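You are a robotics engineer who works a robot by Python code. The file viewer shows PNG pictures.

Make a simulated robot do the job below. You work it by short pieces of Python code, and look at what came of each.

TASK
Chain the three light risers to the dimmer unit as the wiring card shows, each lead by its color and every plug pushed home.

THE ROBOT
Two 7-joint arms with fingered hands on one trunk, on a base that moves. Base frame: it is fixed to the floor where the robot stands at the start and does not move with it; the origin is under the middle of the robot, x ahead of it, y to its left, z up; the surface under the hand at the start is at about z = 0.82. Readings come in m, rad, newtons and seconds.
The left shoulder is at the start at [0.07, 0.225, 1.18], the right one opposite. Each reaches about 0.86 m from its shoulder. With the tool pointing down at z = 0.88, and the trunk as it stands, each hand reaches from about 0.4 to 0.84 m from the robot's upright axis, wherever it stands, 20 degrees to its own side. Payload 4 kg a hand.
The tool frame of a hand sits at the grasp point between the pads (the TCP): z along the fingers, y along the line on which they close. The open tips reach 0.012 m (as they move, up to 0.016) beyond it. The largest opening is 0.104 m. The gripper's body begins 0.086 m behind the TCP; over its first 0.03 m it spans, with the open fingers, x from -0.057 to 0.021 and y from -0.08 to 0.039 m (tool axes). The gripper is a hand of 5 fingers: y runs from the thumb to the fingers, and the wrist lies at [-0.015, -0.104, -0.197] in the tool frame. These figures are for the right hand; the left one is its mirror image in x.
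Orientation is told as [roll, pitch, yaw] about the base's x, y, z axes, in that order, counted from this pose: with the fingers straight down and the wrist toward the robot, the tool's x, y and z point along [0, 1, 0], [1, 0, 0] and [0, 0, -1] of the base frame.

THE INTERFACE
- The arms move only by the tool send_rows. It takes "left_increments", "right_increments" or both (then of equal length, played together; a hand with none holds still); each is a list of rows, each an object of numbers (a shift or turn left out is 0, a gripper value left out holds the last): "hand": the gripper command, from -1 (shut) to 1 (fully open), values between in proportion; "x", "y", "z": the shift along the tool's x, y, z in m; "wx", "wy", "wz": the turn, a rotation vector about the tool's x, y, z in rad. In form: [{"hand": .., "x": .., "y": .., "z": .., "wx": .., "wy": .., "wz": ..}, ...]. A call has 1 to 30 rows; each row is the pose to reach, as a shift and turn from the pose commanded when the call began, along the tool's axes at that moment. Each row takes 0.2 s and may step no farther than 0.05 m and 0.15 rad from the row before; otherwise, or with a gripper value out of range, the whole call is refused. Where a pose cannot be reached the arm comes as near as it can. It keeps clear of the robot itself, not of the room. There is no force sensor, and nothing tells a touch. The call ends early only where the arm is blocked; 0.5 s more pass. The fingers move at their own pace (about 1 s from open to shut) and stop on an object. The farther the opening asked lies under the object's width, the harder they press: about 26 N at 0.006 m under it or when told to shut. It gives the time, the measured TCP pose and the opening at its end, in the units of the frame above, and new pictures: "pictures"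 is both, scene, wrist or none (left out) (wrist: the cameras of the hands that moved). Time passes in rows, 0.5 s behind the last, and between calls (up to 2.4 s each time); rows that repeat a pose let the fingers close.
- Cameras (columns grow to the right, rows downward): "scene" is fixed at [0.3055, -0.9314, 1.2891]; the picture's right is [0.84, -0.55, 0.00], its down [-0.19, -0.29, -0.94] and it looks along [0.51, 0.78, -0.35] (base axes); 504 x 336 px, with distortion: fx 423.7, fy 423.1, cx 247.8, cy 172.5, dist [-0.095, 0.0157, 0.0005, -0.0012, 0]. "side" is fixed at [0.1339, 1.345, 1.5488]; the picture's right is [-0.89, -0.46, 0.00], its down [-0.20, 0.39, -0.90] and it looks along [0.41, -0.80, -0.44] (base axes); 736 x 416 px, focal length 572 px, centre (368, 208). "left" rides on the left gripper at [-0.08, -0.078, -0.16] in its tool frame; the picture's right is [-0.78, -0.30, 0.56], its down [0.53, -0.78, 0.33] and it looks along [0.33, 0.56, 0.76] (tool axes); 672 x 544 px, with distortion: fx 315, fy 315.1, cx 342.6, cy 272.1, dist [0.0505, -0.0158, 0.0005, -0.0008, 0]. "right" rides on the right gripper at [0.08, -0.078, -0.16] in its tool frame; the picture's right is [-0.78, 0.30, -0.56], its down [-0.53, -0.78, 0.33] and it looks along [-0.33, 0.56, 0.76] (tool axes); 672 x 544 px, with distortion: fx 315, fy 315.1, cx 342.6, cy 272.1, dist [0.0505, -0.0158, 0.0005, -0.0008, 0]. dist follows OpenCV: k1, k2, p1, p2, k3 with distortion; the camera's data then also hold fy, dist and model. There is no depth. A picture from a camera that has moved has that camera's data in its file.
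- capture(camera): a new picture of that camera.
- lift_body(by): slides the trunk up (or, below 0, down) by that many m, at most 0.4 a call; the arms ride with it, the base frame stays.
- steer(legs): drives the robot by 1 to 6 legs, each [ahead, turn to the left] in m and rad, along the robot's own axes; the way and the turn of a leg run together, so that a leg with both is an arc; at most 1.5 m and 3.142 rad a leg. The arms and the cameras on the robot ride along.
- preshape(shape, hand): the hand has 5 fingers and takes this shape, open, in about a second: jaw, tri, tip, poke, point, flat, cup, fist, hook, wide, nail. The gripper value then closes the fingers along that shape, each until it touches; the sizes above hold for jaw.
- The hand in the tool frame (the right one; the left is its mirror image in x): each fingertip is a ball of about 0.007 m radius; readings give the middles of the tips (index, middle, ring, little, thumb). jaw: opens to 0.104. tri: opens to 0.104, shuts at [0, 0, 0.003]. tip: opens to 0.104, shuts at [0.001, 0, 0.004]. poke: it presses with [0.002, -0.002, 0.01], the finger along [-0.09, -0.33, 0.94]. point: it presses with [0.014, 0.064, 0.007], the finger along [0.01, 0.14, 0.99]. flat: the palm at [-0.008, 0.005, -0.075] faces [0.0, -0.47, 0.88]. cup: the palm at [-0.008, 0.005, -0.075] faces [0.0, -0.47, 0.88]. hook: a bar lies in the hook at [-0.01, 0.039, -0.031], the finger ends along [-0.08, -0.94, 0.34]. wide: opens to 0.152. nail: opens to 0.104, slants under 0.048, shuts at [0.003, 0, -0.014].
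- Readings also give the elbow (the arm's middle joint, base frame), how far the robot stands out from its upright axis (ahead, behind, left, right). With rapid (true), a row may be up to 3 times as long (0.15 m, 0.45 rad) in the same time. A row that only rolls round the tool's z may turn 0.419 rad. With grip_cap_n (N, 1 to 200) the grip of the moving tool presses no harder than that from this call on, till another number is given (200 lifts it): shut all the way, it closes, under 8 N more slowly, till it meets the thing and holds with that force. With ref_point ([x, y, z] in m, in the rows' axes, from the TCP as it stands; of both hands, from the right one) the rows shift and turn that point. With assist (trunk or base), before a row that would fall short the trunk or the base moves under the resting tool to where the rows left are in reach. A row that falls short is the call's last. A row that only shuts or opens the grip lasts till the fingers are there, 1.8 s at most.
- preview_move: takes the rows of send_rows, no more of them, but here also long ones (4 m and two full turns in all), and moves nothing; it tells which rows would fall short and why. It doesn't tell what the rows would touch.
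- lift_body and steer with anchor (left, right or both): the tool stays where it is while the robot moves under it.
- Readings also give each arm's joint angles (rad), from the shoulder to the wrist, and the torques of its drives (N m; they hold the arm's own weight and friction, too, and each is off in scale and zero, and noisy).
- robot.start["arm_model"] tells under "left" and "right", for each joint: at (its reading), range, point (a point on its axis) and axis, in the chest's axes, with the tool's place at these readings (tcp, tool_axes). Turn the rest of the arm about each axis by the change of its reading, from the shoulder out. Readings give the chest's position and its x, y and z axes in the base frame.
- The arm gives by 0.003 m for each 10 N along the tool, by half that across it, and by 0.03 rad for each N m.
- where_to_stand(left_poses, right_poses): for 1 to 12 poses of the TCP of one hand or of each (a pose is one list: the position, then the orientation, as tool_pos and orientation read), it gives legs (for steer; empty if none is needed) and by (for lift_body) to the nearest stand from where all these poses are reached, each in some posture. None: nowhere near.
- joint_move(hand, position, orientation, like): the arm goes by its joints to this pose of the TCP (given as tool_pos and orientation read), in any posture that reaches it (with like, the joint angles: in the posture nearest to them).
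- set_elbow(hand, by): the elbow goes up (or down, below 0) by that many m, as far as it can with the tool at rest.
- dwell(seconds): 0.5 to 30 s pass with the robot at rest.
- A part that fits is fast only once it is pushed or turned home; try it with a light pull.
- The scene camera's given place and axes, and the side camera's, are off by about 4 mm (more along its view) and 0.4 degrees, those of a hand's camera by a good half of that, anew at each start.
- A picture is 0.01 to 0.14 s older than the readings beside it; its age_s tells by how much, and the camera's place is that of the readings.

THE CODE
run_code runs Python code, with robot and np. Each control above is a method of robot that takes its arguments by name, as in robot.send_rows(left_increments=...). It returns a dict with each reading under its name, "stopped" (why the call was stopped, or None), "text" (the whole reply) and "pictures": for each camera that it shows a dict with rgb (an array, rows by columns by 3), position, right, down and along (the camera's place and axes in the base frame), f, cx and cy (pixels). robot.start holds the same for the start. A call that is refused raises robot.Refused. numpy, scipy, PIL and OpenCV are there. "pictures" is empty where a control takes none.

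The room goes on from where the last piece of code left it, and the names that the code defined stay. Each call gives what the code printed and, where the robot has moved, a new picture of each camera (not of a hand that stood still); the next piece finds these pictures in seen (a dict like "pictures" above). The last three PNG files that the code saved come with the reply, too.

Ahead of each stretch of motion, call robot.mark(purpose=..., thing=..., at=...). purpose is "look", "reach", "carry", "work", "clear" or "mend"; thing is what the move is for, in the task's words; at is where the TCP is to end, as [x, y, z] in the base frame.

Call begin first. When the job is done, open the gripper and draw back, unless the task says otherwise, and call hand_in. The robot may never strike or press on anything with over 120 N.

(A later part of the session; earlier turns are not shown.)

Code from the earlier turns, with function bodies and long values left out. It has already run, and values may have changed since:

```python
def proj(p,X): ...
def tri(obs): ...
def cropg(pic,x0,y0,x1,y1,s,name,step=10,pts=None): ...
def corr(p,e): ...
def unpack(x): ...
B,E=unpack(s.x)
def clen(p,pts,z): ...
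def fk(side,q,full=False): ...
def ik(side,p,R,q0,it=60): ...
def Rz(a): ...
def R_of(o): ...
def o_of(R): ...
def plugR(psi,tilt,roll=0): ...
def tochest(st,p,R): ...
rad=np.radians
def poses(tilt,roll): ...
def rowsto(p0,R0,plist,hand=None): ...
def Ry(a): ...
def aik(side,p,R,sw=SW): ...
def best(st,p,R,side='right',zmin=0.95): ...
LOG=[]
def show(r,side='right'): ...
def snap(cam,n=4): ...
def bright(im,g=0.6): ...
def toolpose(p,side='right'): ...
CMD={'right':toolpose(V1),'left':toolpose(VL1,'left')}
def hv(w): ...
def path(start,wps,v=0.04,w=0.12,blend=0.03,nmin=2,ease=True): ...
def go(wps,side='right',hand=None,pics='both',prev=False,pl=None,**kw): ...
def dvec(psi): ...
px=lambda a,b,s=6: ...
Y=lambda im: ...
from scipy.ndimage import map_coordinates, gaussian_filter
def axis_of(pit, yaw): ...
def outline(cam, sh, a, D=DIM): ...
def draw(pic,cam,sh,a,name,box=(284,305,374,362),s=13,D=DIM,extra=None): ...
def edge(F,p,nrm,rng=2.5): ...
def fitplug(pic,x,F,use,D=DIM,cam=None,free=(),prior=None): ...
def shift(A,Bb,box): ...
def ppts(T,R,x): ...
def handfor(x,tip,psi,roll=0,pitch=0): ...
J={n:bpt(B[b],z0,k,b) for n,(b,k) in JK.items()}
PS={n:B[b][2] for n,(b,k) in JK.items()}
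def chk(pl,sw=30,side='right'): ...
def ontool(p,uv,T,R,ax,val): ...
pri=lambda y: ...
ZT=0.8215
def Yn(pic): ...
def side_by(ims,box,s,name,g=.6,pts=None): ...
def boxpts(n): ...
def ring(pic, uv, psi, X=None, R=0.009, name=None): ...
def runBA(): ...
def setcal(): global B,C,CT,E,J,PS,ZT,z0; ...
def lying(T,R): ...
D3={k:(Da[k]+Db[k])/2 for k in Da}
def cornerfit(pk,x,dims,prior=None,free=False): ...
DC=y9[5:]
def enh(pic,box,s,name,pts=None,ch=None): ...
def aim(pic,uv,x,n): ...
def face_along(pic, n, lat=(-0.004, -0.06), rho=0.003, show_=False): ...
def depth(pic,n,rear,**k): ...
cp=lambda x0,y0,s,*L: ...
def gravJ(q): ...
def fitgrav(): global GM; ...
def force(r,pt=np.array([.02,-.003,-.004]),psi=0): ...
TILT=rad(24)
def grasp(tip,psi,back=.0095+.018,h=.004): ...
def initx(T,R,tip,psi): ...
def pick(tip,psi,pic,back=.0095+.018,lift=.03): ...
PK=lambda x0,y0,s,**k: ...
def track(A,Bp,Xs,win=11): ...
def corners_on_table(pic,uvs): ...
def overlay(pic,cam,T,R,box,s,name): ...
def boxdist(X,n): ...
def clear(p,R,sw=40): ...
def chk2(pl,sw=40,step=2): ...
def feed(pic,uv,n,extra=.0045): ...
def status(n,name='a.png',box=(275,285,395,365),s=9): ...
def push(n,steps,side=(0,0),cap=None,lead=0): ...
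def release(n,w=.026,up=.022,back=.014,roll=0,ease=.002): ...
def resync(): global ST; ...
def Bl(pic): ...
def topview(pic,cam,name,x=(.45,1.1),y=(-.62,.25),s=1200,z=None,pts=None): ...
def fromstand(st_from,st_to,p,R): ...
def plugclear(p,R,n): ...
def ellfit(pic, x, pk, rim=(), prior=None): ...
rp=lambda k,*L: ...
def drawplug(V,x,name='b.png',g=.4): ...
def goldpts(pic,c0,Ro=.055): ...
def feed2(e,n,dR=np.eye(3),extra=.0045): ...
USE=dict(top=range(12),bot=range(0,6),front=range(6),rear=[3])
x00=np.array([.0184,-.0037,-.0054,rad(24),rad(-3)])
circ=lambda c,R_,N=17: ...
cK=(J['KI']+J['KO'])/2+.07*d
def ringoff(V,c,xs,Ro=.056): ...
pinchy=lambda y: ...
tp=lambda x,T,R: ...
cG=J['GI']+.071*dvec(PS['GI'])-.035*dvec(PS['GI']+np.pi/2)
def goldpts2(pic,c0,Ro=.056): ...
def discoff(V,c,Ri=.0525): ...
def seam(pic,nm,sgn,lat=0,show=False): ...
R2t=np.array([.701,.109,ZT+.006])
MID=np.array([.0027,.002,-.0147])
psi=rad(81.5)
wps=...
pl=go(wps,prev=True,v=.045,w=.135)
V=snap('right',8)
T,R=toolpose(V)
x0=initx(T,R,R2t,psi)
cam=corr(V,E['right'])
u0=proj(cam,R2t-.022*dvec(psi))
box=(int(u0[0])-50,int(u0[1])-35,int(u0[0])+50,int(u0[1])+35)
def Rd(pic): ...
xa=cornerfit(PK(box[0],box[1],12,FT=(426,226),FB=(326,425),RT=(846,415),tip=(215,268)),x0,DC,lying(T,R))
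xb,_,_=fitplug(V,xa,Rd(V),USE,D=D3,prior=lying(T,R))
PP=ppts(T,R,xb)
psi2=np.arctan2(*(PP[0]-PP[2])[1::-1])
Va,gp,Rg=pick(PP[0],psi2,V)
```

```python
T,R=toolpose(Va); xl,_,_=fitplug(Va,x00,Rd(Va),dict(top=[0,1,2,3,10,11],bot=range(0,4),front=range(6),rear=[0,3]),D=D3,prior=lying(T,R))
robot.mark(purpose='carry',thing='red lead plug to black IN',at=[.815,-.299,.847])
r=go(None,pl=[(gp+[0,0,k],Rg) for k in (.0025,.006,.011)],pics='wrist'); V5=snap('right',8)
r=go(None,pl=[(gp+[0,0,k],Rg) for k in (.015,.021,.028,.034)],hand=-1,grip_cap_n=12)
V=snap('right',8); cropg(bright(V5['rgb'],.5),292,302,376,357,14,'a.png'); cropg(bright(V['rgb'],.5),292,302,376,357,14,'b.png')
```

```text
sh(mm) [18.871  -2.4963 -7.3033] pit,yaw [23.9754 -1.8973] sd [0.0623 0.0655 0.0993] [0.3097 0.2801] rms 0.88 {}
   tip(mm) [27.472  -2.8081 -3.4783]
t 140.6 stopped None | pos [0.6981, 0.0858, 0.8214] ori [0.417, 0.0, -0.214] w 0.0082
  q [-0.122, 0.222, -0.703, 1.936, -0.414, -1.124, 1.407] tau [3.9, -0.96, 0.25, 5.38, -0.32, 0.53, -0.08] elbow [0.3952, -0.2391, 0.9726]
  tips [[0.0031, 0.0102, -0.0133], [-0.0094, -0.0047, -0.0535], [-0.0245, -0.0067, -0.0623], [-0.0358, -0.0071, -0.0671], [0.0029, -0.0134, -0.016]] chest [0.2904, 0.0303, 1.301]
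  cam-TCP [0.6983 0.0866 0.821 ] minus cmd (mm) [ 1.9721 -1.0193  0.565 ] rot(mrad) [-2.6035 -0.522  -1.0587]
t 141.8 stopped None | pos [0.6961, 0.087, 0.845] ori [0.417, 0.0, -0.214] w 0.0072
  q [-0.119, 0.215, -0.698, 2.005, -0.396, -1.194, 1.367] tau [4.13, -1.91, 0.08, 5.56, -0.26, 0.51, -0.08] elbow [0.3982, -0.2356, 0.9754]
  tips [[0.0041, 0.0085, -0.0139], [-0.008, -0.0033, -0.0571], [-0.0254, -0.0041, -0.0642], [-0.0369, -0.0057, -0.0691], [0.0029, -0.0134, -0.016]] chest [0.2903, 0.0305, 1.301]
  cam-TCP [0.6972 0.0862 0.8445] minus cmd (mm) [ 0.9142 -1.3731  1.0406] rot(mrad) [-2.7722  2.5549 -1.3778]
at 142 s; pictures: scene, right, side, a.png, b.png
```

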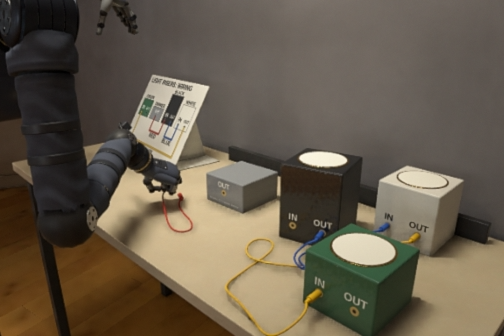

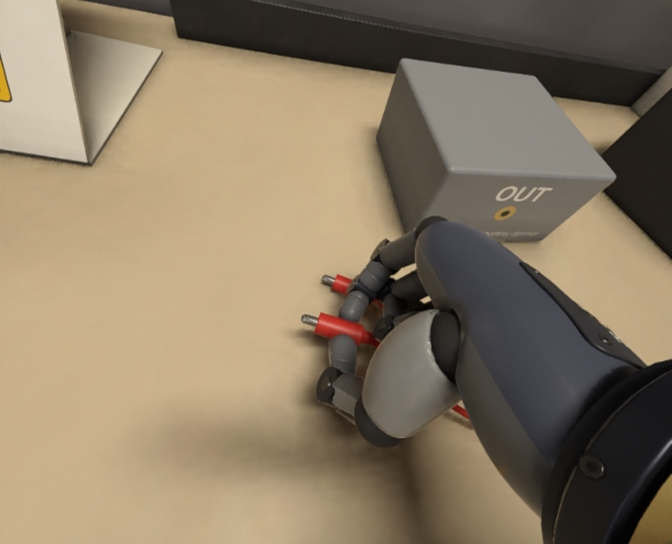

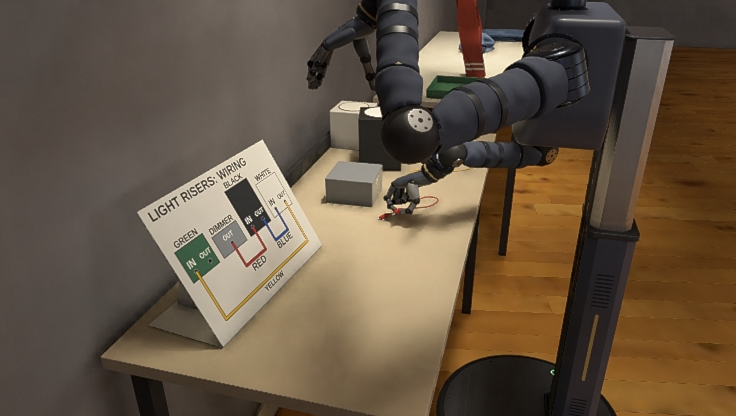

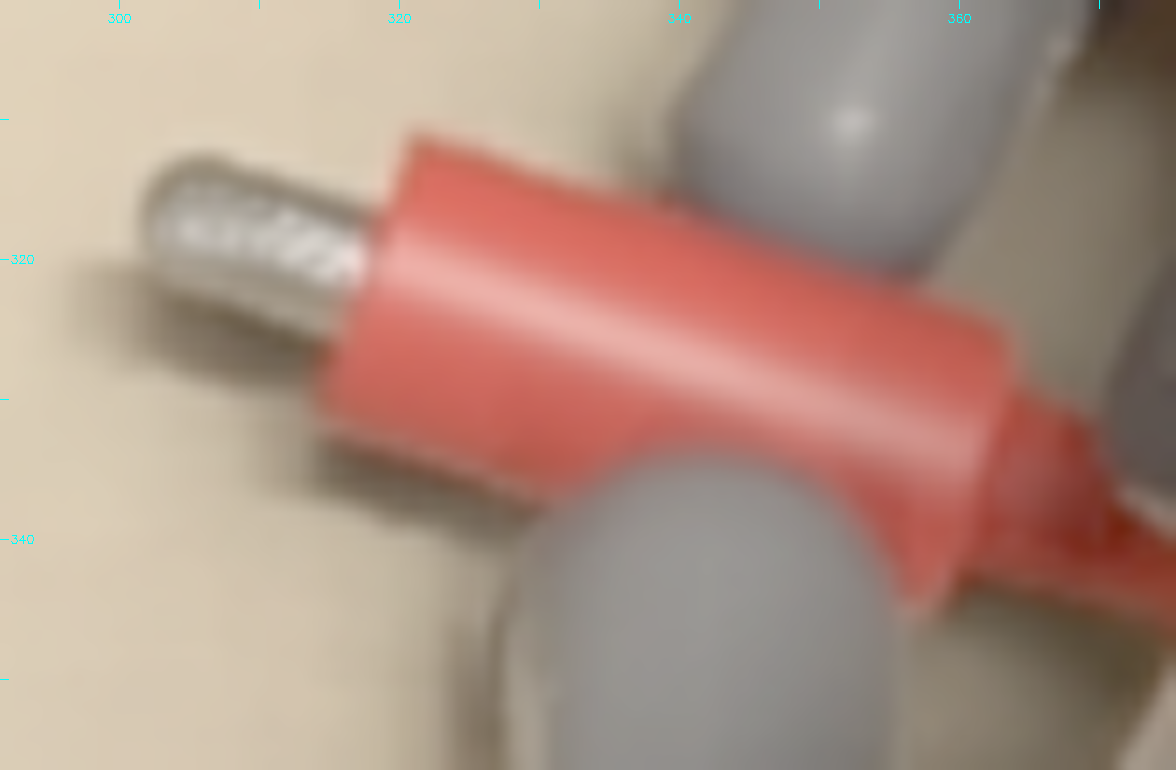

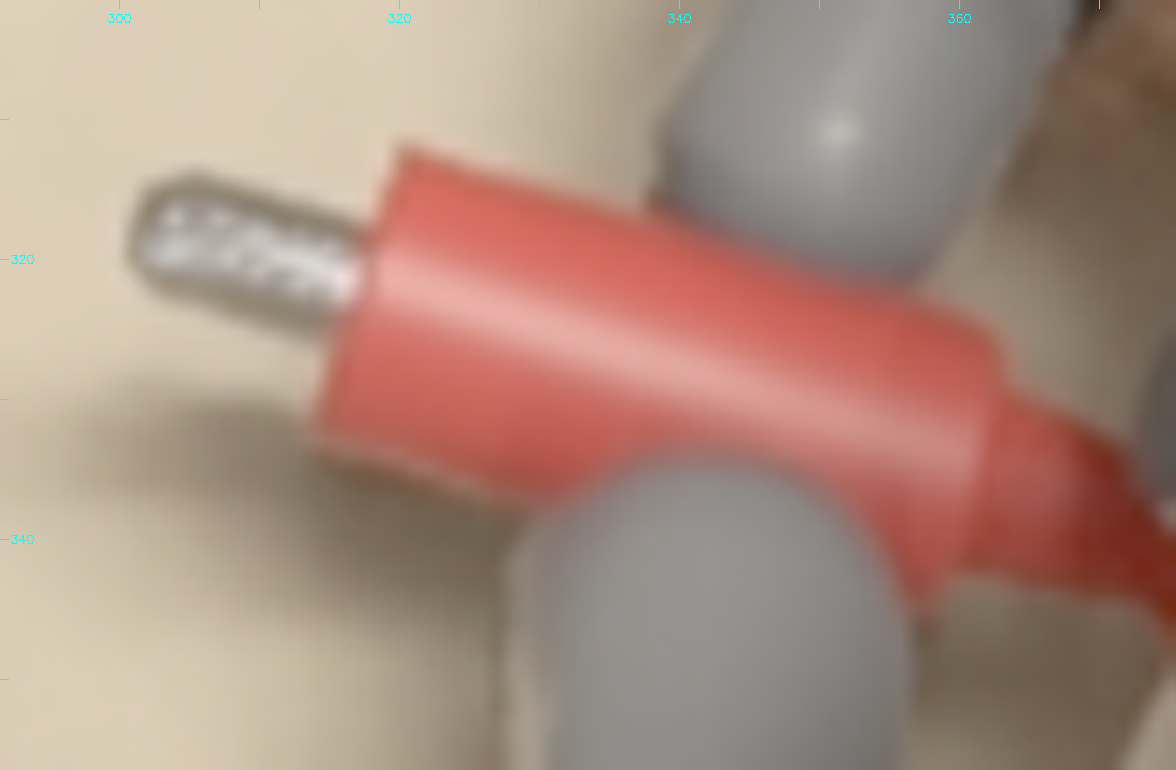

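```python
pinchy=lambda y:[((y[:3]-axis_of(*y[3:5])*.016)[1]+.0022)/.0006]
UH=dict(top=[0,1,2,3,11],bot=range(0,4),front=range(6),rear=[0,3])
xd5,_,_=fitplug(V5,xl,Rd(V5),UH,D=D3,prior=lambda y:pinchy(y)+[(y[3]-rad(24))/rad(2)])
xd,_,_=fitplug(V,xl,Rd(V),UH,D=D3,prior=lambda y:pinchy(y)+[(y[3]-rad(24))/rad(2)])
xc=ellfit(V,xl,PK(292,302,14,FT=(401,142),FB=(312,434),RT=(992,325),RB=(918,620),tip=(128,238)),rp('r',(1003,385),(984,480),(958,570)),prior=lambda y:pinchy(y)+[(y[3]-rad(24))/rad(3)])
xh=(xc+xd)/2; n='KI'; d=dvec(PS[n]); l=dvec(PS[n]+np.pi/2)
pre=handfor(xh,J[n]-.016*d,PS[n],rad(6)); print(pre[0])
for k in (0,.03): print(plugclear(pre[0]+k*d,pre[1],'KO'),clear(pre[0]+k*d,pre[1])[0])
wps=[(np.array([.692,.025,.93]),plugR(rad(76),TILT,rad(14))),(np.array([.692,-.09,.995]),plugR(rad(70),TILT,rad(28))),(np.array([.715,-.19,.975]),plugR(rad(55),TILT,rad(26))),(np.array([.772,-.275,.89]),plugR(rad(34),TILT,rad(11))),pre]
pl=go(wps,prev=True,v=.032,w=.12,blend=.025); chk2(pl)
```

```text
sh(mm) [19.262  -3.8639 -9.1667] pit,yaw [21.1543 -4.1753] sd [0.4294 0.4162 0.811 ] [1.7068 0.8555] rms 1.25 {}
   tip(mm) [28.0222 -4.5496 -5.7769]
sh(mm) [18.6104 -3.832  -7.7171] pit,yaw [22.3915 -4.8151] sd [0.3969 0.3722 0.7361] [1.5112 0.7427] rms 0.94 {}
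   tip(mm) [27.2878 -4.6226 -4.142 ]
sh [17.8804 -3.421  -6.4098] pit,yaw [21.7248 -5.7263] tip [26.586  -4.3607 -2.9411] pinch [  3.091   -1.8246 -12.3027] rms 1.04 sd [0.3 0.3 0.6] 1.4
[ 0.8144 -0.2989  0.8457]
(19, 2) {'D': (155, 15), 'K': (32, 15), 'W': (191, 2), 'G': (91, 2), 'T': (30, 0)}
(14, 2) {'D': (137, 16), 'K': (2, 15), 'W': (166, 2), 'G': (99, 2), 'T': (30, 0)}
19 rows
every row is in reach
right fingertips at the last pose, as now bent (base frame): [[0.818, -0.31, 0.86], [0.789, -0.313, 0.896], [0.772, -0.318, 0.897], [0.759, -0.321, 0.898], [0.809, -0.291, 0.864]]
[0.696 0.081 0.852] {'T': (37, 0)} (np.float64(0.47), array([ 0.26,  0.51, -1.13,  2.04, -0.21, -1.36,  1.82]))
[0.694 0.05  0.896] {} (np.float64(0.3), array([ 0.2 ,  0.57, -0.91,  2.21,  0.01, -1.45,  1.68]))
[0.692 0.006 0.94 ] {} (np.float64(0.17), array([ 0.12,  0.6 , -0.62,  2.35,  0.29, -1.58,  1.55]))
[ 0.692 -0.049  0.972] {} (np.float64(0.1), array([ 0.01,  0.62, -0.28,  2.41,  0.55, -1.69,  1.44]))
[ 0.696 -0.106  0.991] {} (np.float64(0.1), array([-0.08,  0.63,  0.03,  2.41,  0.74, -1.78,  1.36]))
[ 0.71  -0.167  0.98 ] {} (np.float64(0.14), array([-0.23,  0.59,  0.26,  2.38,  0.72, -1.73,  1.29]))
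[ 0.732 -0.215  0.95 ] {} (np.float64(0.21), array([-0.32,  0.53,  0.33,  2.3 ,  0.56, -1.6 ,  1.27]))
[ 0.759 -0.256  0.909] {} (np.float64(0.32), array([-0.36,  0.48,  0.3 ,  2.19,  0.32, -1.42,  1.35]))
[ 0.793 -0.287  0.868] {} (np.float64(0.5), array([-0.28,  0.49,  0.17,  2.02,  0.07, -1.34,  1.56]))
[ 0.814 -0.299  0.846] {'K': (32, 15), 'T': (30, 0)} (np.float64(0.62), array([-0.2 ,  0.5 ,  0.08,  1.89, -0.04, -1.35,  1.7 ]))
[ 0.814 -0.299  0.846] {'K': (32, 15), 'T': (30, 0)} (np.float64(0.62), array([-0.2 ,  0.5 ,  0.08,  1.89, -0.04, -1.35,  1.7 ]))
at 142 s; pictures: scene, side
```

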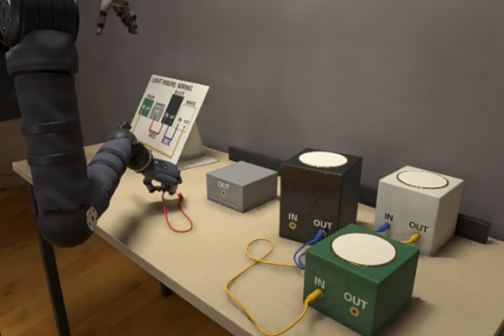

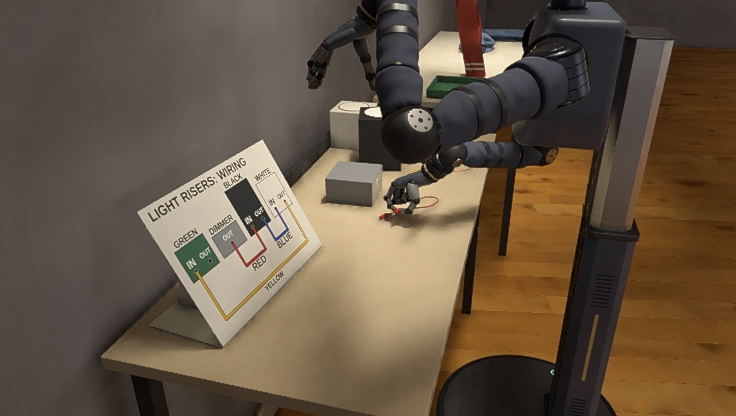

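```python
r=go(None,pl=pl); print(force(r,psi=PS[n]))
V=snap('right',20); cropg(bright(V['rgb'],.5),292,302,376,357,14,'a.png')
cam=corr(V,E['right']); u0=proj(cam,J[n]); print(u0)
rgb=V['rgb'].astype(float); G=(rgb[...,0]+rgb[...,1])/2-rgb[...,2]; x0_,y0_=int(u0[0])-20,int(u0[1])-22
Gi=np.clip((G-18)/(G[y0_+8:y0_+36,x0_+12:x0_+28].max()-18),0,1)*255
cropg(np.dstack([Gi]*3).astype(np.uint8),x0_,y0_,x0_+40,y0_+45,20,'b.png',pts=proj(cam,circ(J[n],.008)))
S=snap('scene',8); cropg(bright(S['rgb'],.7),130,150,360,300,5,'c.png')
```

```text
t 146.1 stopped None | pos [0.8141, -0.3017, 0.8461] ori [0.373, 0.103, -1.21] w 0.0057
  q [-0.188, 0.389, 0.164, 1.899, -0.087, -1.347, 1.571] tau [4.14, 4.82, 1.94, 5.13, -0.5, 0.4, -0.01] elbow [0.4003, -0.3102, 0.9966]
  tips [[0.0038, 0.0091, -0.0129], [-0.0084, -0.0021, -0.0589], [-0.0254, -0.0047, -0.0647], [-0.0374, -0.0054, -0.0702], [0.0027, -0.0123, -0.0154]] chest [0.2904, 0.0302, 1.3006]
  cam-TCP [ 0.8148 -0.3008  0.8458] minus cmd (mm) [ 0.4234 -1.8882  0.1087] rot(mrad) [-1.5286  1.425   1.2176]
(array([-0.3,  0.1,  0.9]), array([ 0.07, -0.12,  0.04, -0.01, -0.  , -0.  , -0.  ]))
[270.7746 312.1061]
at 146 s; pictures: scene, right, side, a.png, b.png, c.png
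```

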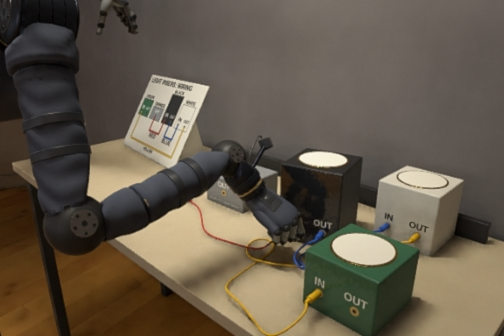

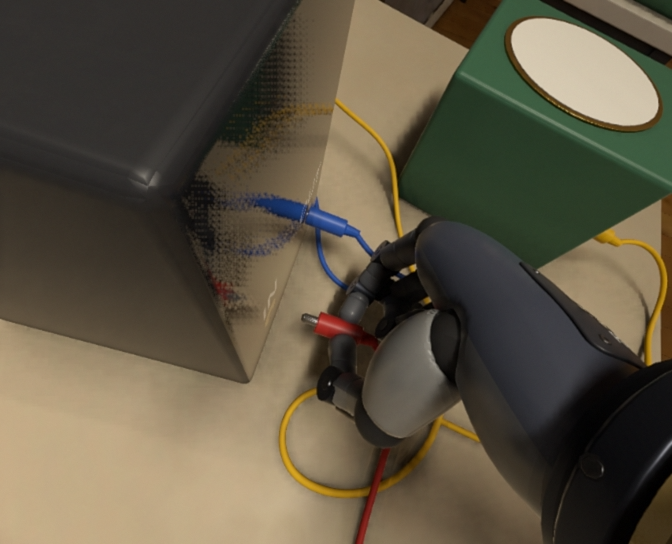

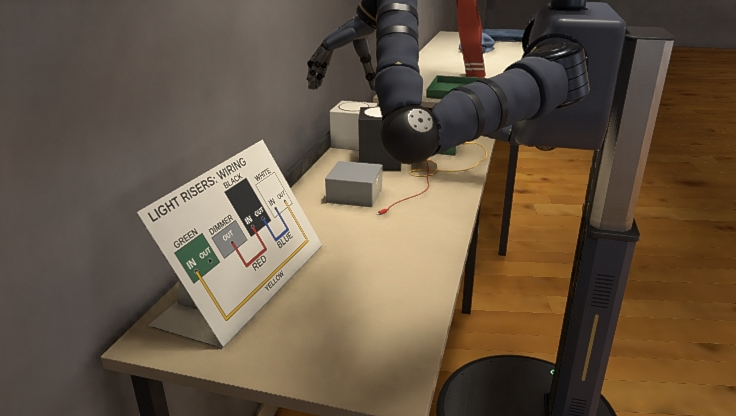

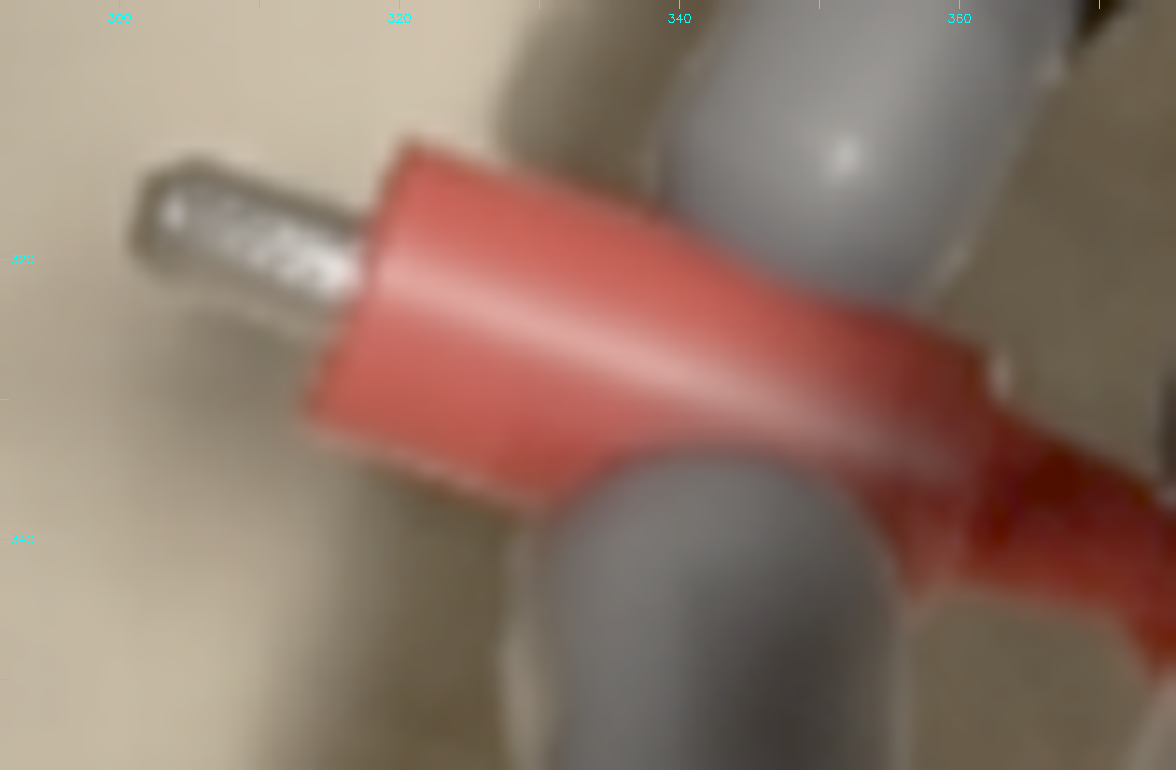

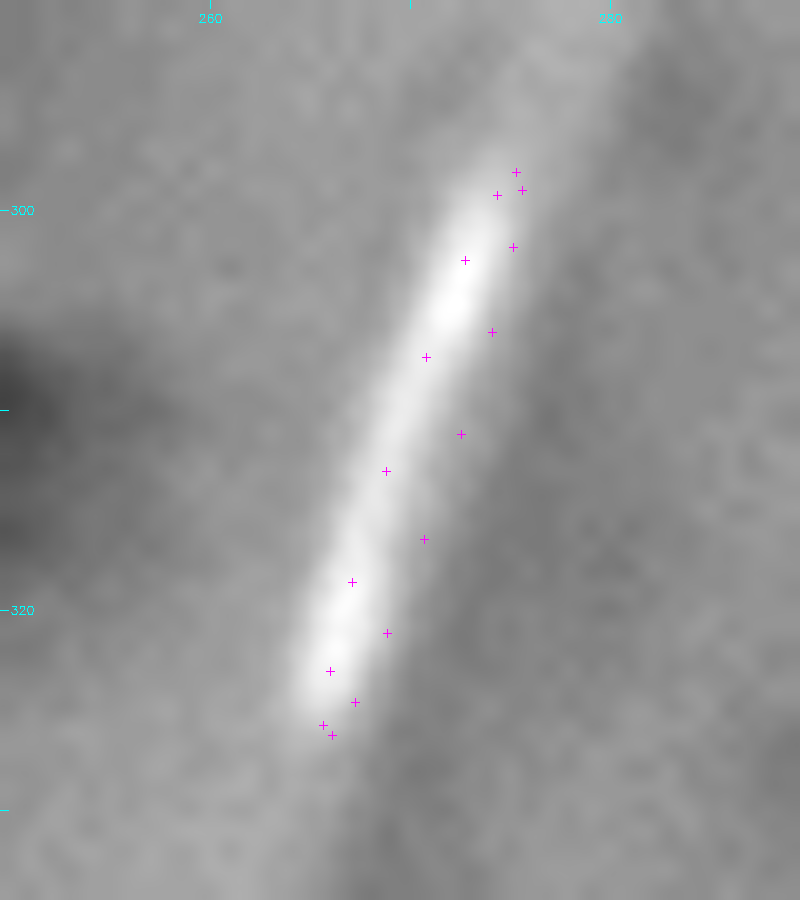

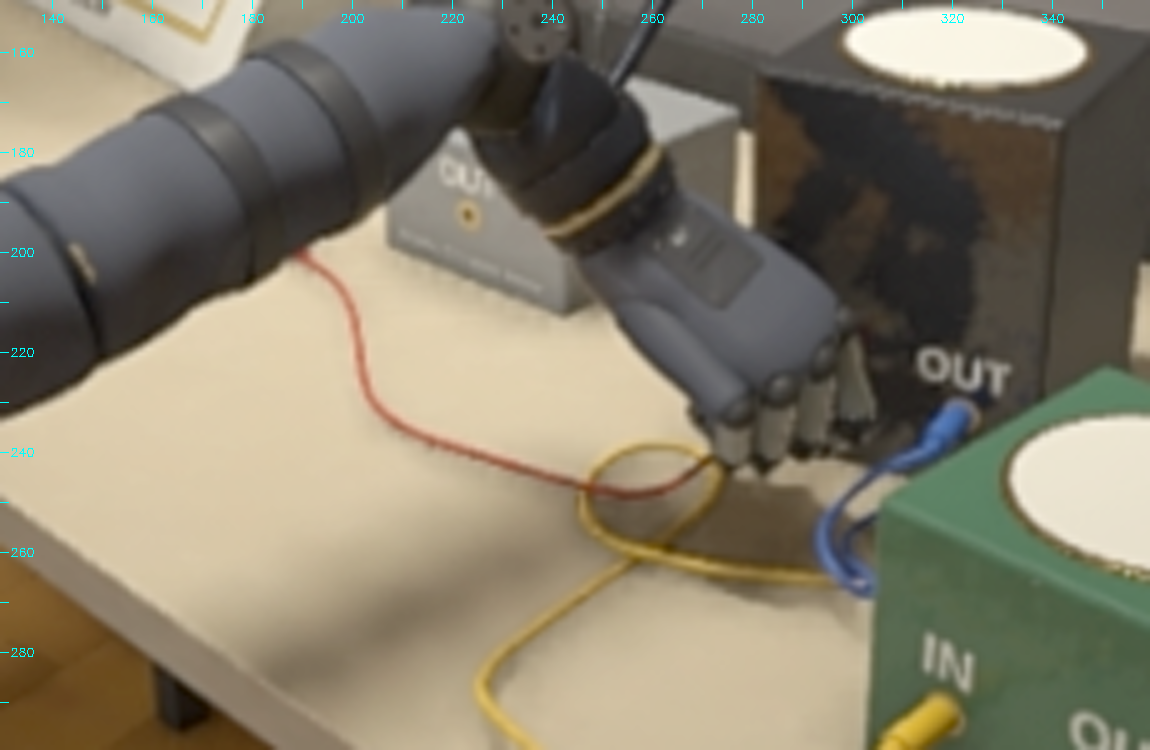

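```python
pr=lambda y:pinchy(y)+[(y[3]-rad(23))/rad(2.5)]
xd,_,_=fitplug(V,xh,Rd(V),UH,D=D3,prior=pr)
xc=ellfit(V,xh,PK(292,302,14,FT=(406,138),FB=(303,425),RT=(990,345),RB=(912,632),tip=(130,218)),rp('r',(995,400),(975,490),(950,580)),prior=pr)
print(discoff(V,cG))
for x in (xc,xd,xh,xl): aim(V,(269.7,311.8),x,n)
drawplug(V,(xc+xd)/2,'a.png')
```

```text
sh(mm) [19.2403 -4.1185 -8.9213] pit,yaw [21.1526 -2.4796] sd [0.4672 0.4335 0.8858] [1.8243 0.8703] rms 1.43 {}
   tip(mm) [28.0158 -4.526  -5.5259]
sh [17.9188 -3.0085 -6.13  ] pit,yaw [22.1476 -3.2079] tip [26.6285 -3.5355 -2.5849] pinch [  3.1226  -2.1131 -12.1524] rms 1.16 sd [0.3 0.3 0.6] 1.3
(85, array([-0.91, -0.56,  2.14]), np.float64(0.08))
jack seen - model [0.6 0.  0. ] tip-jack (along,left,up) [-17.   -2.7  -1. ] axis yaw,up [-2.  -0.4]
jack seen - model [0.6 0.  0. ] tip-jack (along,left,up) [-16.8  -2.1   2.3] axis yaw,up [-2.8  0.5]
jack seen - model [0.6 0.  0. ] tip-jack (along,left,up) [-17.   -1.9   0.1] axis yaw,up [ 0.1 -0.1]
jack seen - model [0.6 0.  0. ] tip-jack (along,left,up) [-16.7  -3.6   0. ] axis yaw,up [-3.1 -2.4]
at 146 s; pictures: a.png
```

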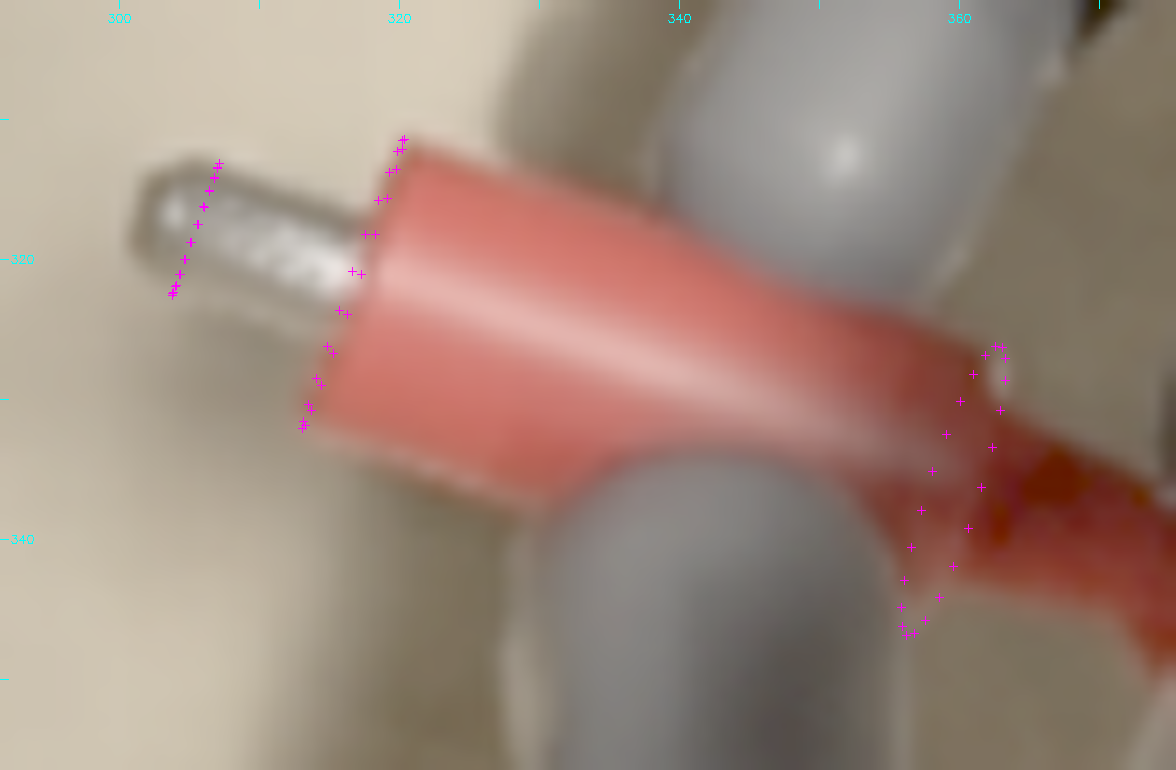

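```python
xh=xc.copy(); S0=snap('scene',12)
robot.mark(purpose='work',thing='push red plug into black IN',at=[float(v) for v in CMD['right'][0]+.027*d])
r=feed2(np.array([-.0170,-.0031,-.0014]),n,extra=.004); V=status(n,box=(285,295,385,360),s=11); print(discoff(V,cK),discoff(V,cG))
```

```text
t 147.6 stopped None | pos [0.8316, -0.289, 0.8492] ori [0.371, 0.103, -1.21] w 0.0053
  q [-0.119, 0.375, 0.133, 1.855, -0.11, -1.367, 1.567] tau [7.04, 4.26, 1.24, 5.23, -0.29, 1.03, 0.1] elbow [0.4198, -0.2977, 0.9921]
  tips [[0.0038, 0.0091, -0.0129], [-0.0076, -0.0032, -0.0583], [-0.0254, -0.0047, -0.0647], [-0.0374, -0.0054, -0.0702], [0.0024, -0.0133, -0.0146]] chest [0.2889, 0.0307, 1.2991]
  cam-TCP [ 0.8321 -0.2896  0.8462] minus cmd (mm) [ 0.1407 -2.6304 -0.892 ] rot(mrad) [-1.6671  3.0741  2.6079]
force (array([ 4.1, -0.7, -0.5]), array([ 0.71, -0.26, -0.06, -0.11, -0.  , -0.08,  0.02]))
tip (no slip) - jack [ 4.  -0.1 -0.7]
0 (93, array([-0.47, -0.54,  1.06]), np.float64(0.09))
at 148 s; pictures: scene, right, side, a.png
```

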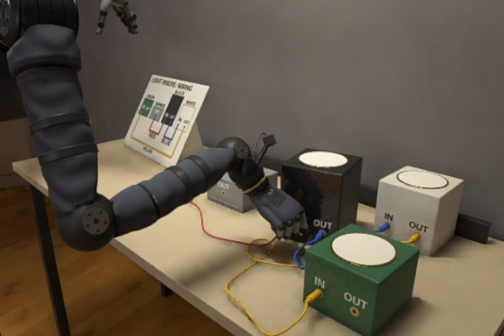

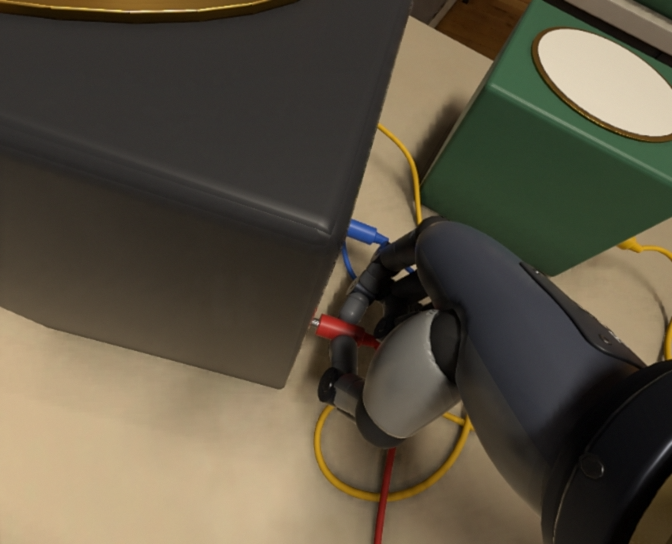

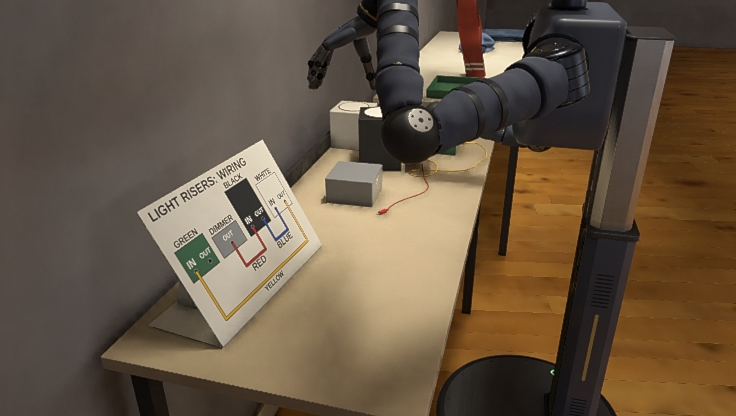

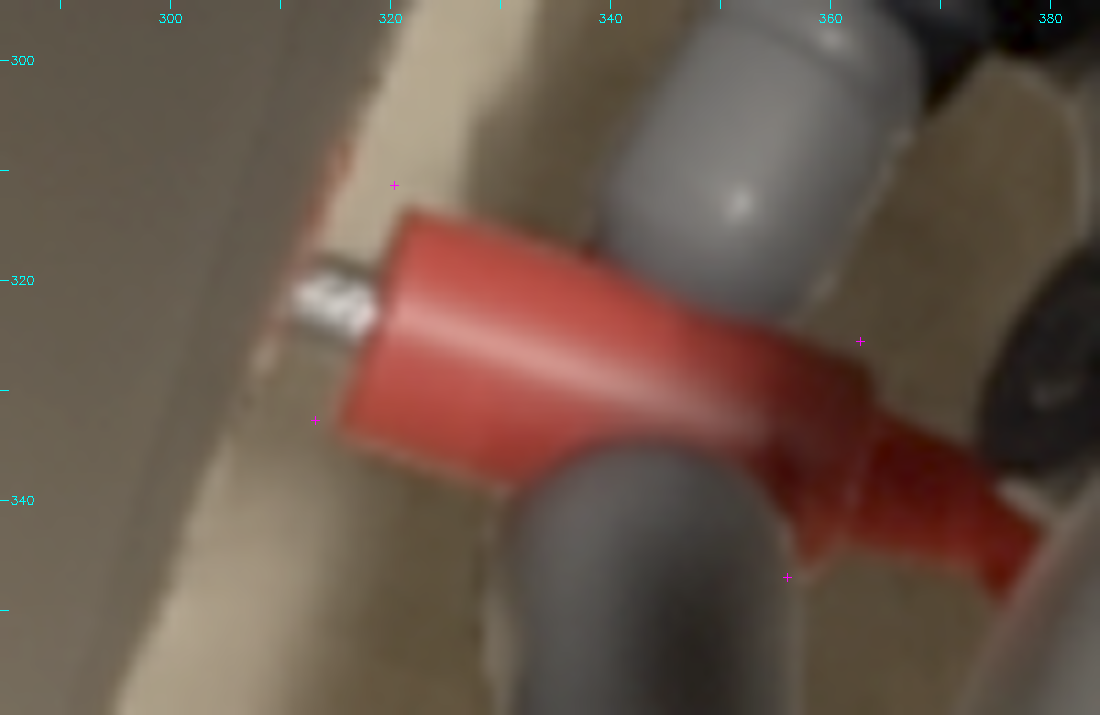

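```python
Vp=LOG[-2][2]['pictures']['right']; outs=[]
FLB=J['KI']+.035*l; FLB[2]=ZT
for pic,f in ((Vp,'a.png'),(V,'b.png')):
    cam_=corr(pic,E['right']); u=proj(cam_,FLB); print(u,(Rz(PS[n]).T@(cam_['position']-J[n])*1000).round(1))
    cropg(bright(pic['rgb'],.7),int(u[0])-20,int(u[1])-22,int(u[0])+20,int(u[1])+14,18,f,pts=proj(cam_,[FLB,FLB+.008*d,FLB-.008*l]))
```

```text
[250.6003 385.5608] [-18.1  52.5 170.7]
[284.6725 390.0928] [  2.5  55.  171.1]
at 148 s; pictures: a.png, b.png
```

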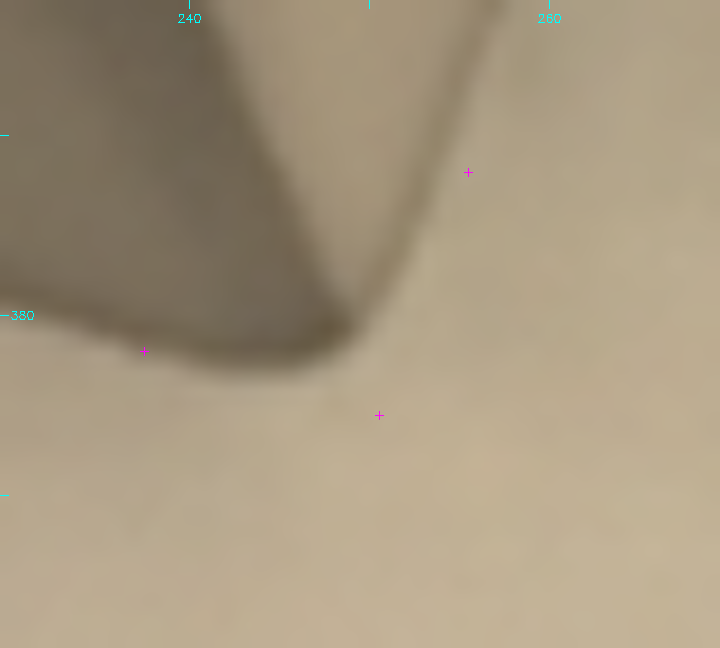

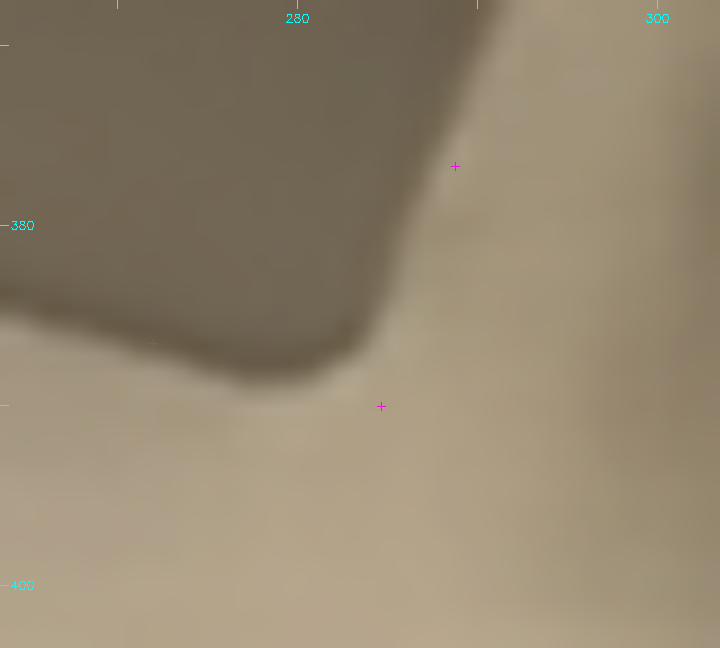

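```python
r=push(n,(.0015,.004,.007,.0095,.0115),cap=200,side=(.0008,.0003)); V=status(n,box=(310,295,400,360),s=11)
S=snap('scene',12); print(shift(S0,S,(335,148,365,215)))
```

```text
t 149.0 stopped None | pos [0.837, -0.2864, 0.8483] ori [0.37, 0.104, -1.214] w 0.0046
  q [-0.089, 0.368, 0.119, 1.833, -0.124, -1.374, 1.567] tau [10.17, 4.1, 0.72, 6.18, 0.1, 2.13, 0.28] elbow [0.4279, -0.293, 0.9929]
  tips [[0.0038, 0.0091, -0.0129], [-0.0081, -0.0019, -0.0586], [-0.0254, -0.0047, -0.0647], [-0.0374, -0.0054, -0.0702], [0.001, -0.0111, -0.0153]] chest [0.2873, 0.029, 1.2996]
  cam-TCP [ 0.8395 -0.286   0.8464] minus cmd (mm) [-2.4234 -4.7829 -1.0173] rot(mrad) [-2.8247  2.4217 -0.3015]
force (array([10.2, -1. , -0.7]), array([ 0.91,  0.02,  0.11, -0.18,  0.09, -0.12,  0.06]))
tip (no slip) - jack [12.3 -0.2 -0.5]
[-0.0064 -0.0015]
at 149 s; pictures: scene, right, side, a.png
```

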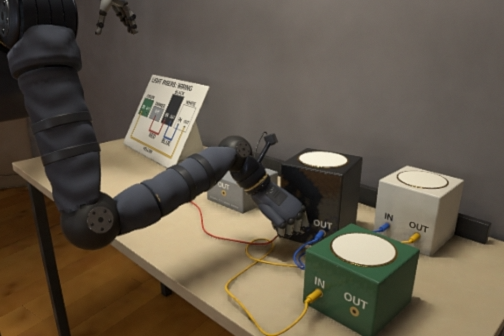

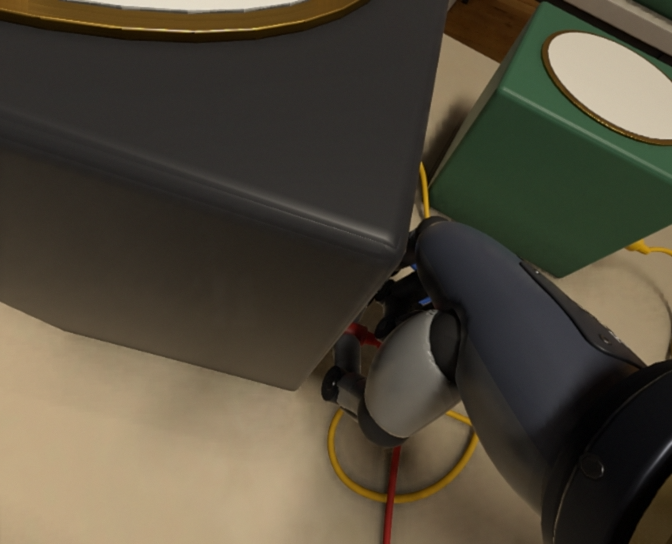

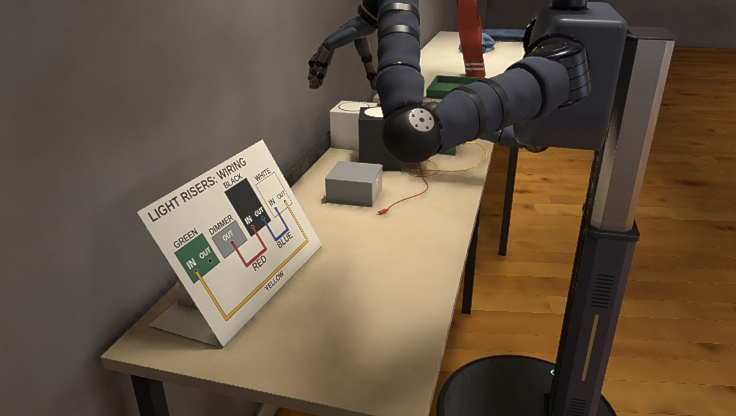

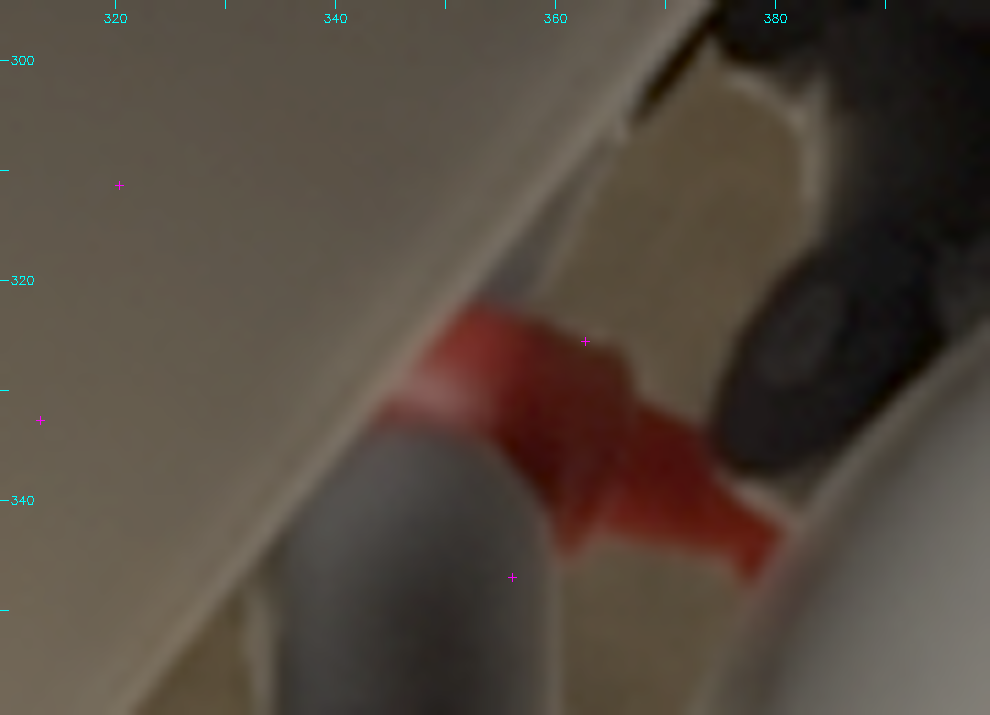

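```python
V1=V
r=push(n,(.0018,.0035)); V=status(n,box=(310,295,400,360),s=11)
print('corner shift px',shift(V1,V,(275,365,315,398)))
S=snap('scene',12); print(shift(S0,S,(335,148,365,215)))
```

```text
t 149.5 stopped None | pos [0.8382, -0.2856, 0.8475] ori [0.37, 0.101, -1.214] w 0.0047
  q [-0.082, 0.367, 0.115, 1.829, -0.127, -1.377, 1.567] tau [11.25, 3.07, -0.24, 6.37, 0.46, 2.81, 0.42] elbow [0.428, -0.295, 0.9919]
  tips [[0.0038, 0.0091, -0.0129], [-0.0081, -0.0019, -0.0586], [-0.0254, -0.0047, -0.0647], [-0.0374, -0.0054, -0.0702], [-0.0001, -0.0113, -0.0154]] chest [0.2868, 0.0284, 1.3001]
  cam-TCP [ 0.8395 -0.2854  0.8486] minus cmd (mm) [-5.5597 -5.7064  1.2001] rot(mrad) [-3.298   4.7302 -2.8688]
force (array([14.8, -1.1, -2.4]), array([ 0.63, -0.3 , -0.02, -0.11,  0.07, -0.14,  0.14]))
tip (no slip) - jack [12.6  0.3  1.7]
corner shift px [0.8829 0.2468]
[-0.0222 -0.023 ]
at 150 s; pictures: scene, side, a.png
```

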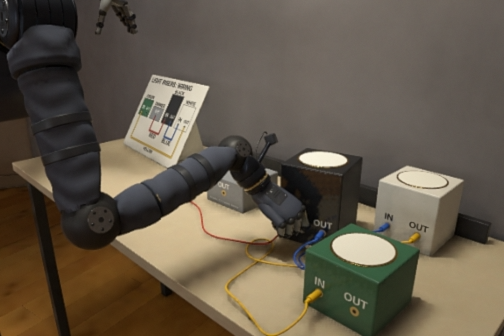

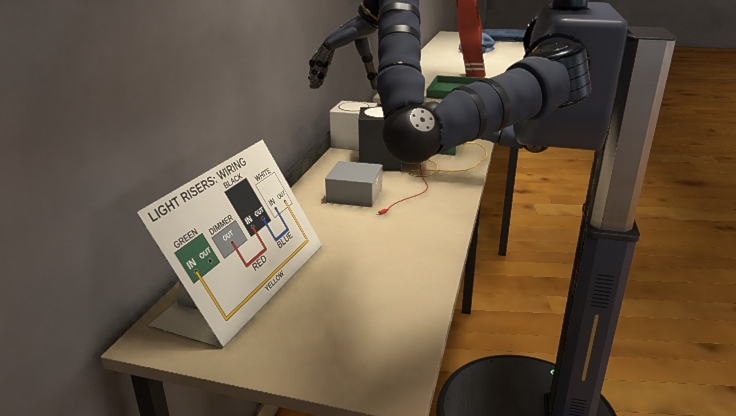

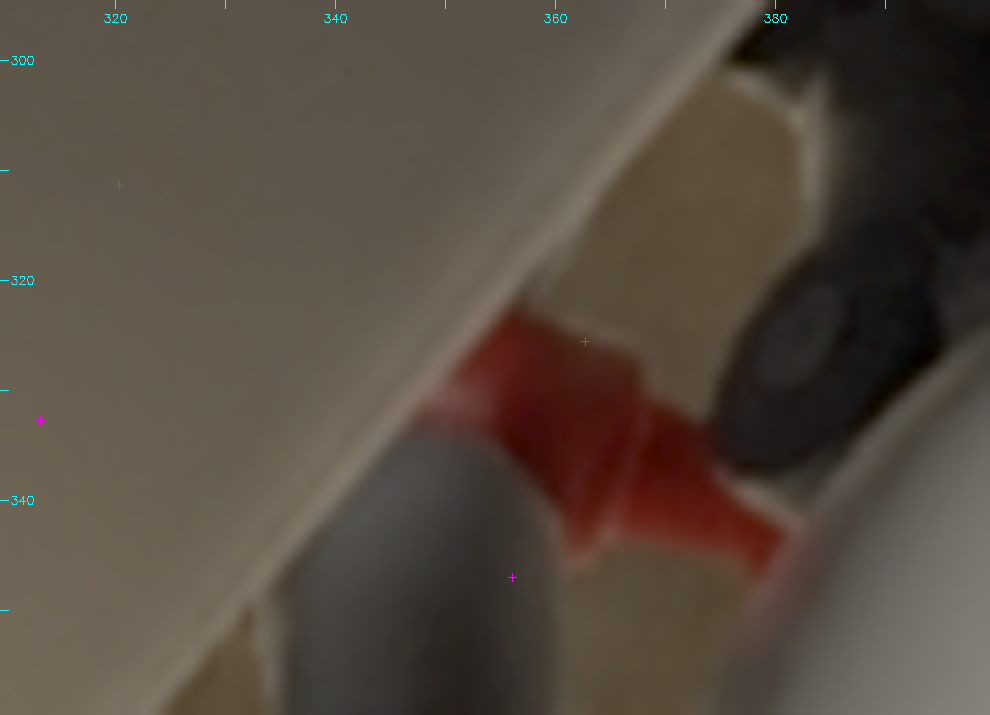

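```python
V2=V
robot.mark(purpose='work',thing='light pull on red plug in black IN',at=[float(v) for v in CMD['right'][0]-.014*d])
r=push(n,(-.003,-.007,-.011,-.014),side=(-.0008,0)); V=status(n,box=(310,295,400,360),s=11)
print('corner shift px',shift(V2,V,(275,365,315,398)))
```

```text
t 150.7 stopped None | pos [0.8371, -0.2867, 0.8474] ori [0.374, 0.103, -1.206] w 0.0041
  q [-0.108, 0.368, 0.131, 1.85, -0.115, -1.365, 1.562] tau [4.56, 5.2, 1.96, 4.51, -0.48, -0.17, -0.15] elbow [0.4228, -0.294, 0.9932]
  tips [[0.0038, 0.0091, -0.0129], [-0.0081, -0.0019, -0.0586], [-0.0254, -0.0047, -0.0647], [-0.0374, -0.0054, -0.0702], [0.002, -0.0119, -0.0152]] chest [0.2903, 0.0302, 1.2993]
  cam-TCP [ 0.837  -0.2851  0.8472] minus cmd (mm) [ 4.2212  1.412  -0.2012] rot(mrad) [0.2172 1.9992 7.2559]
force (array([-3. ,  0.6,  0.8]), array([ 0.8 ,  0.54,  0.15, -0.18,  0.07, -0.05, -0.06]))
tip (no slip) - jack [10.4  1.8  0.4]
corner shift px [-4.166  -2.3542]
at 151 s; pictures: scene, left, side, a.png
```

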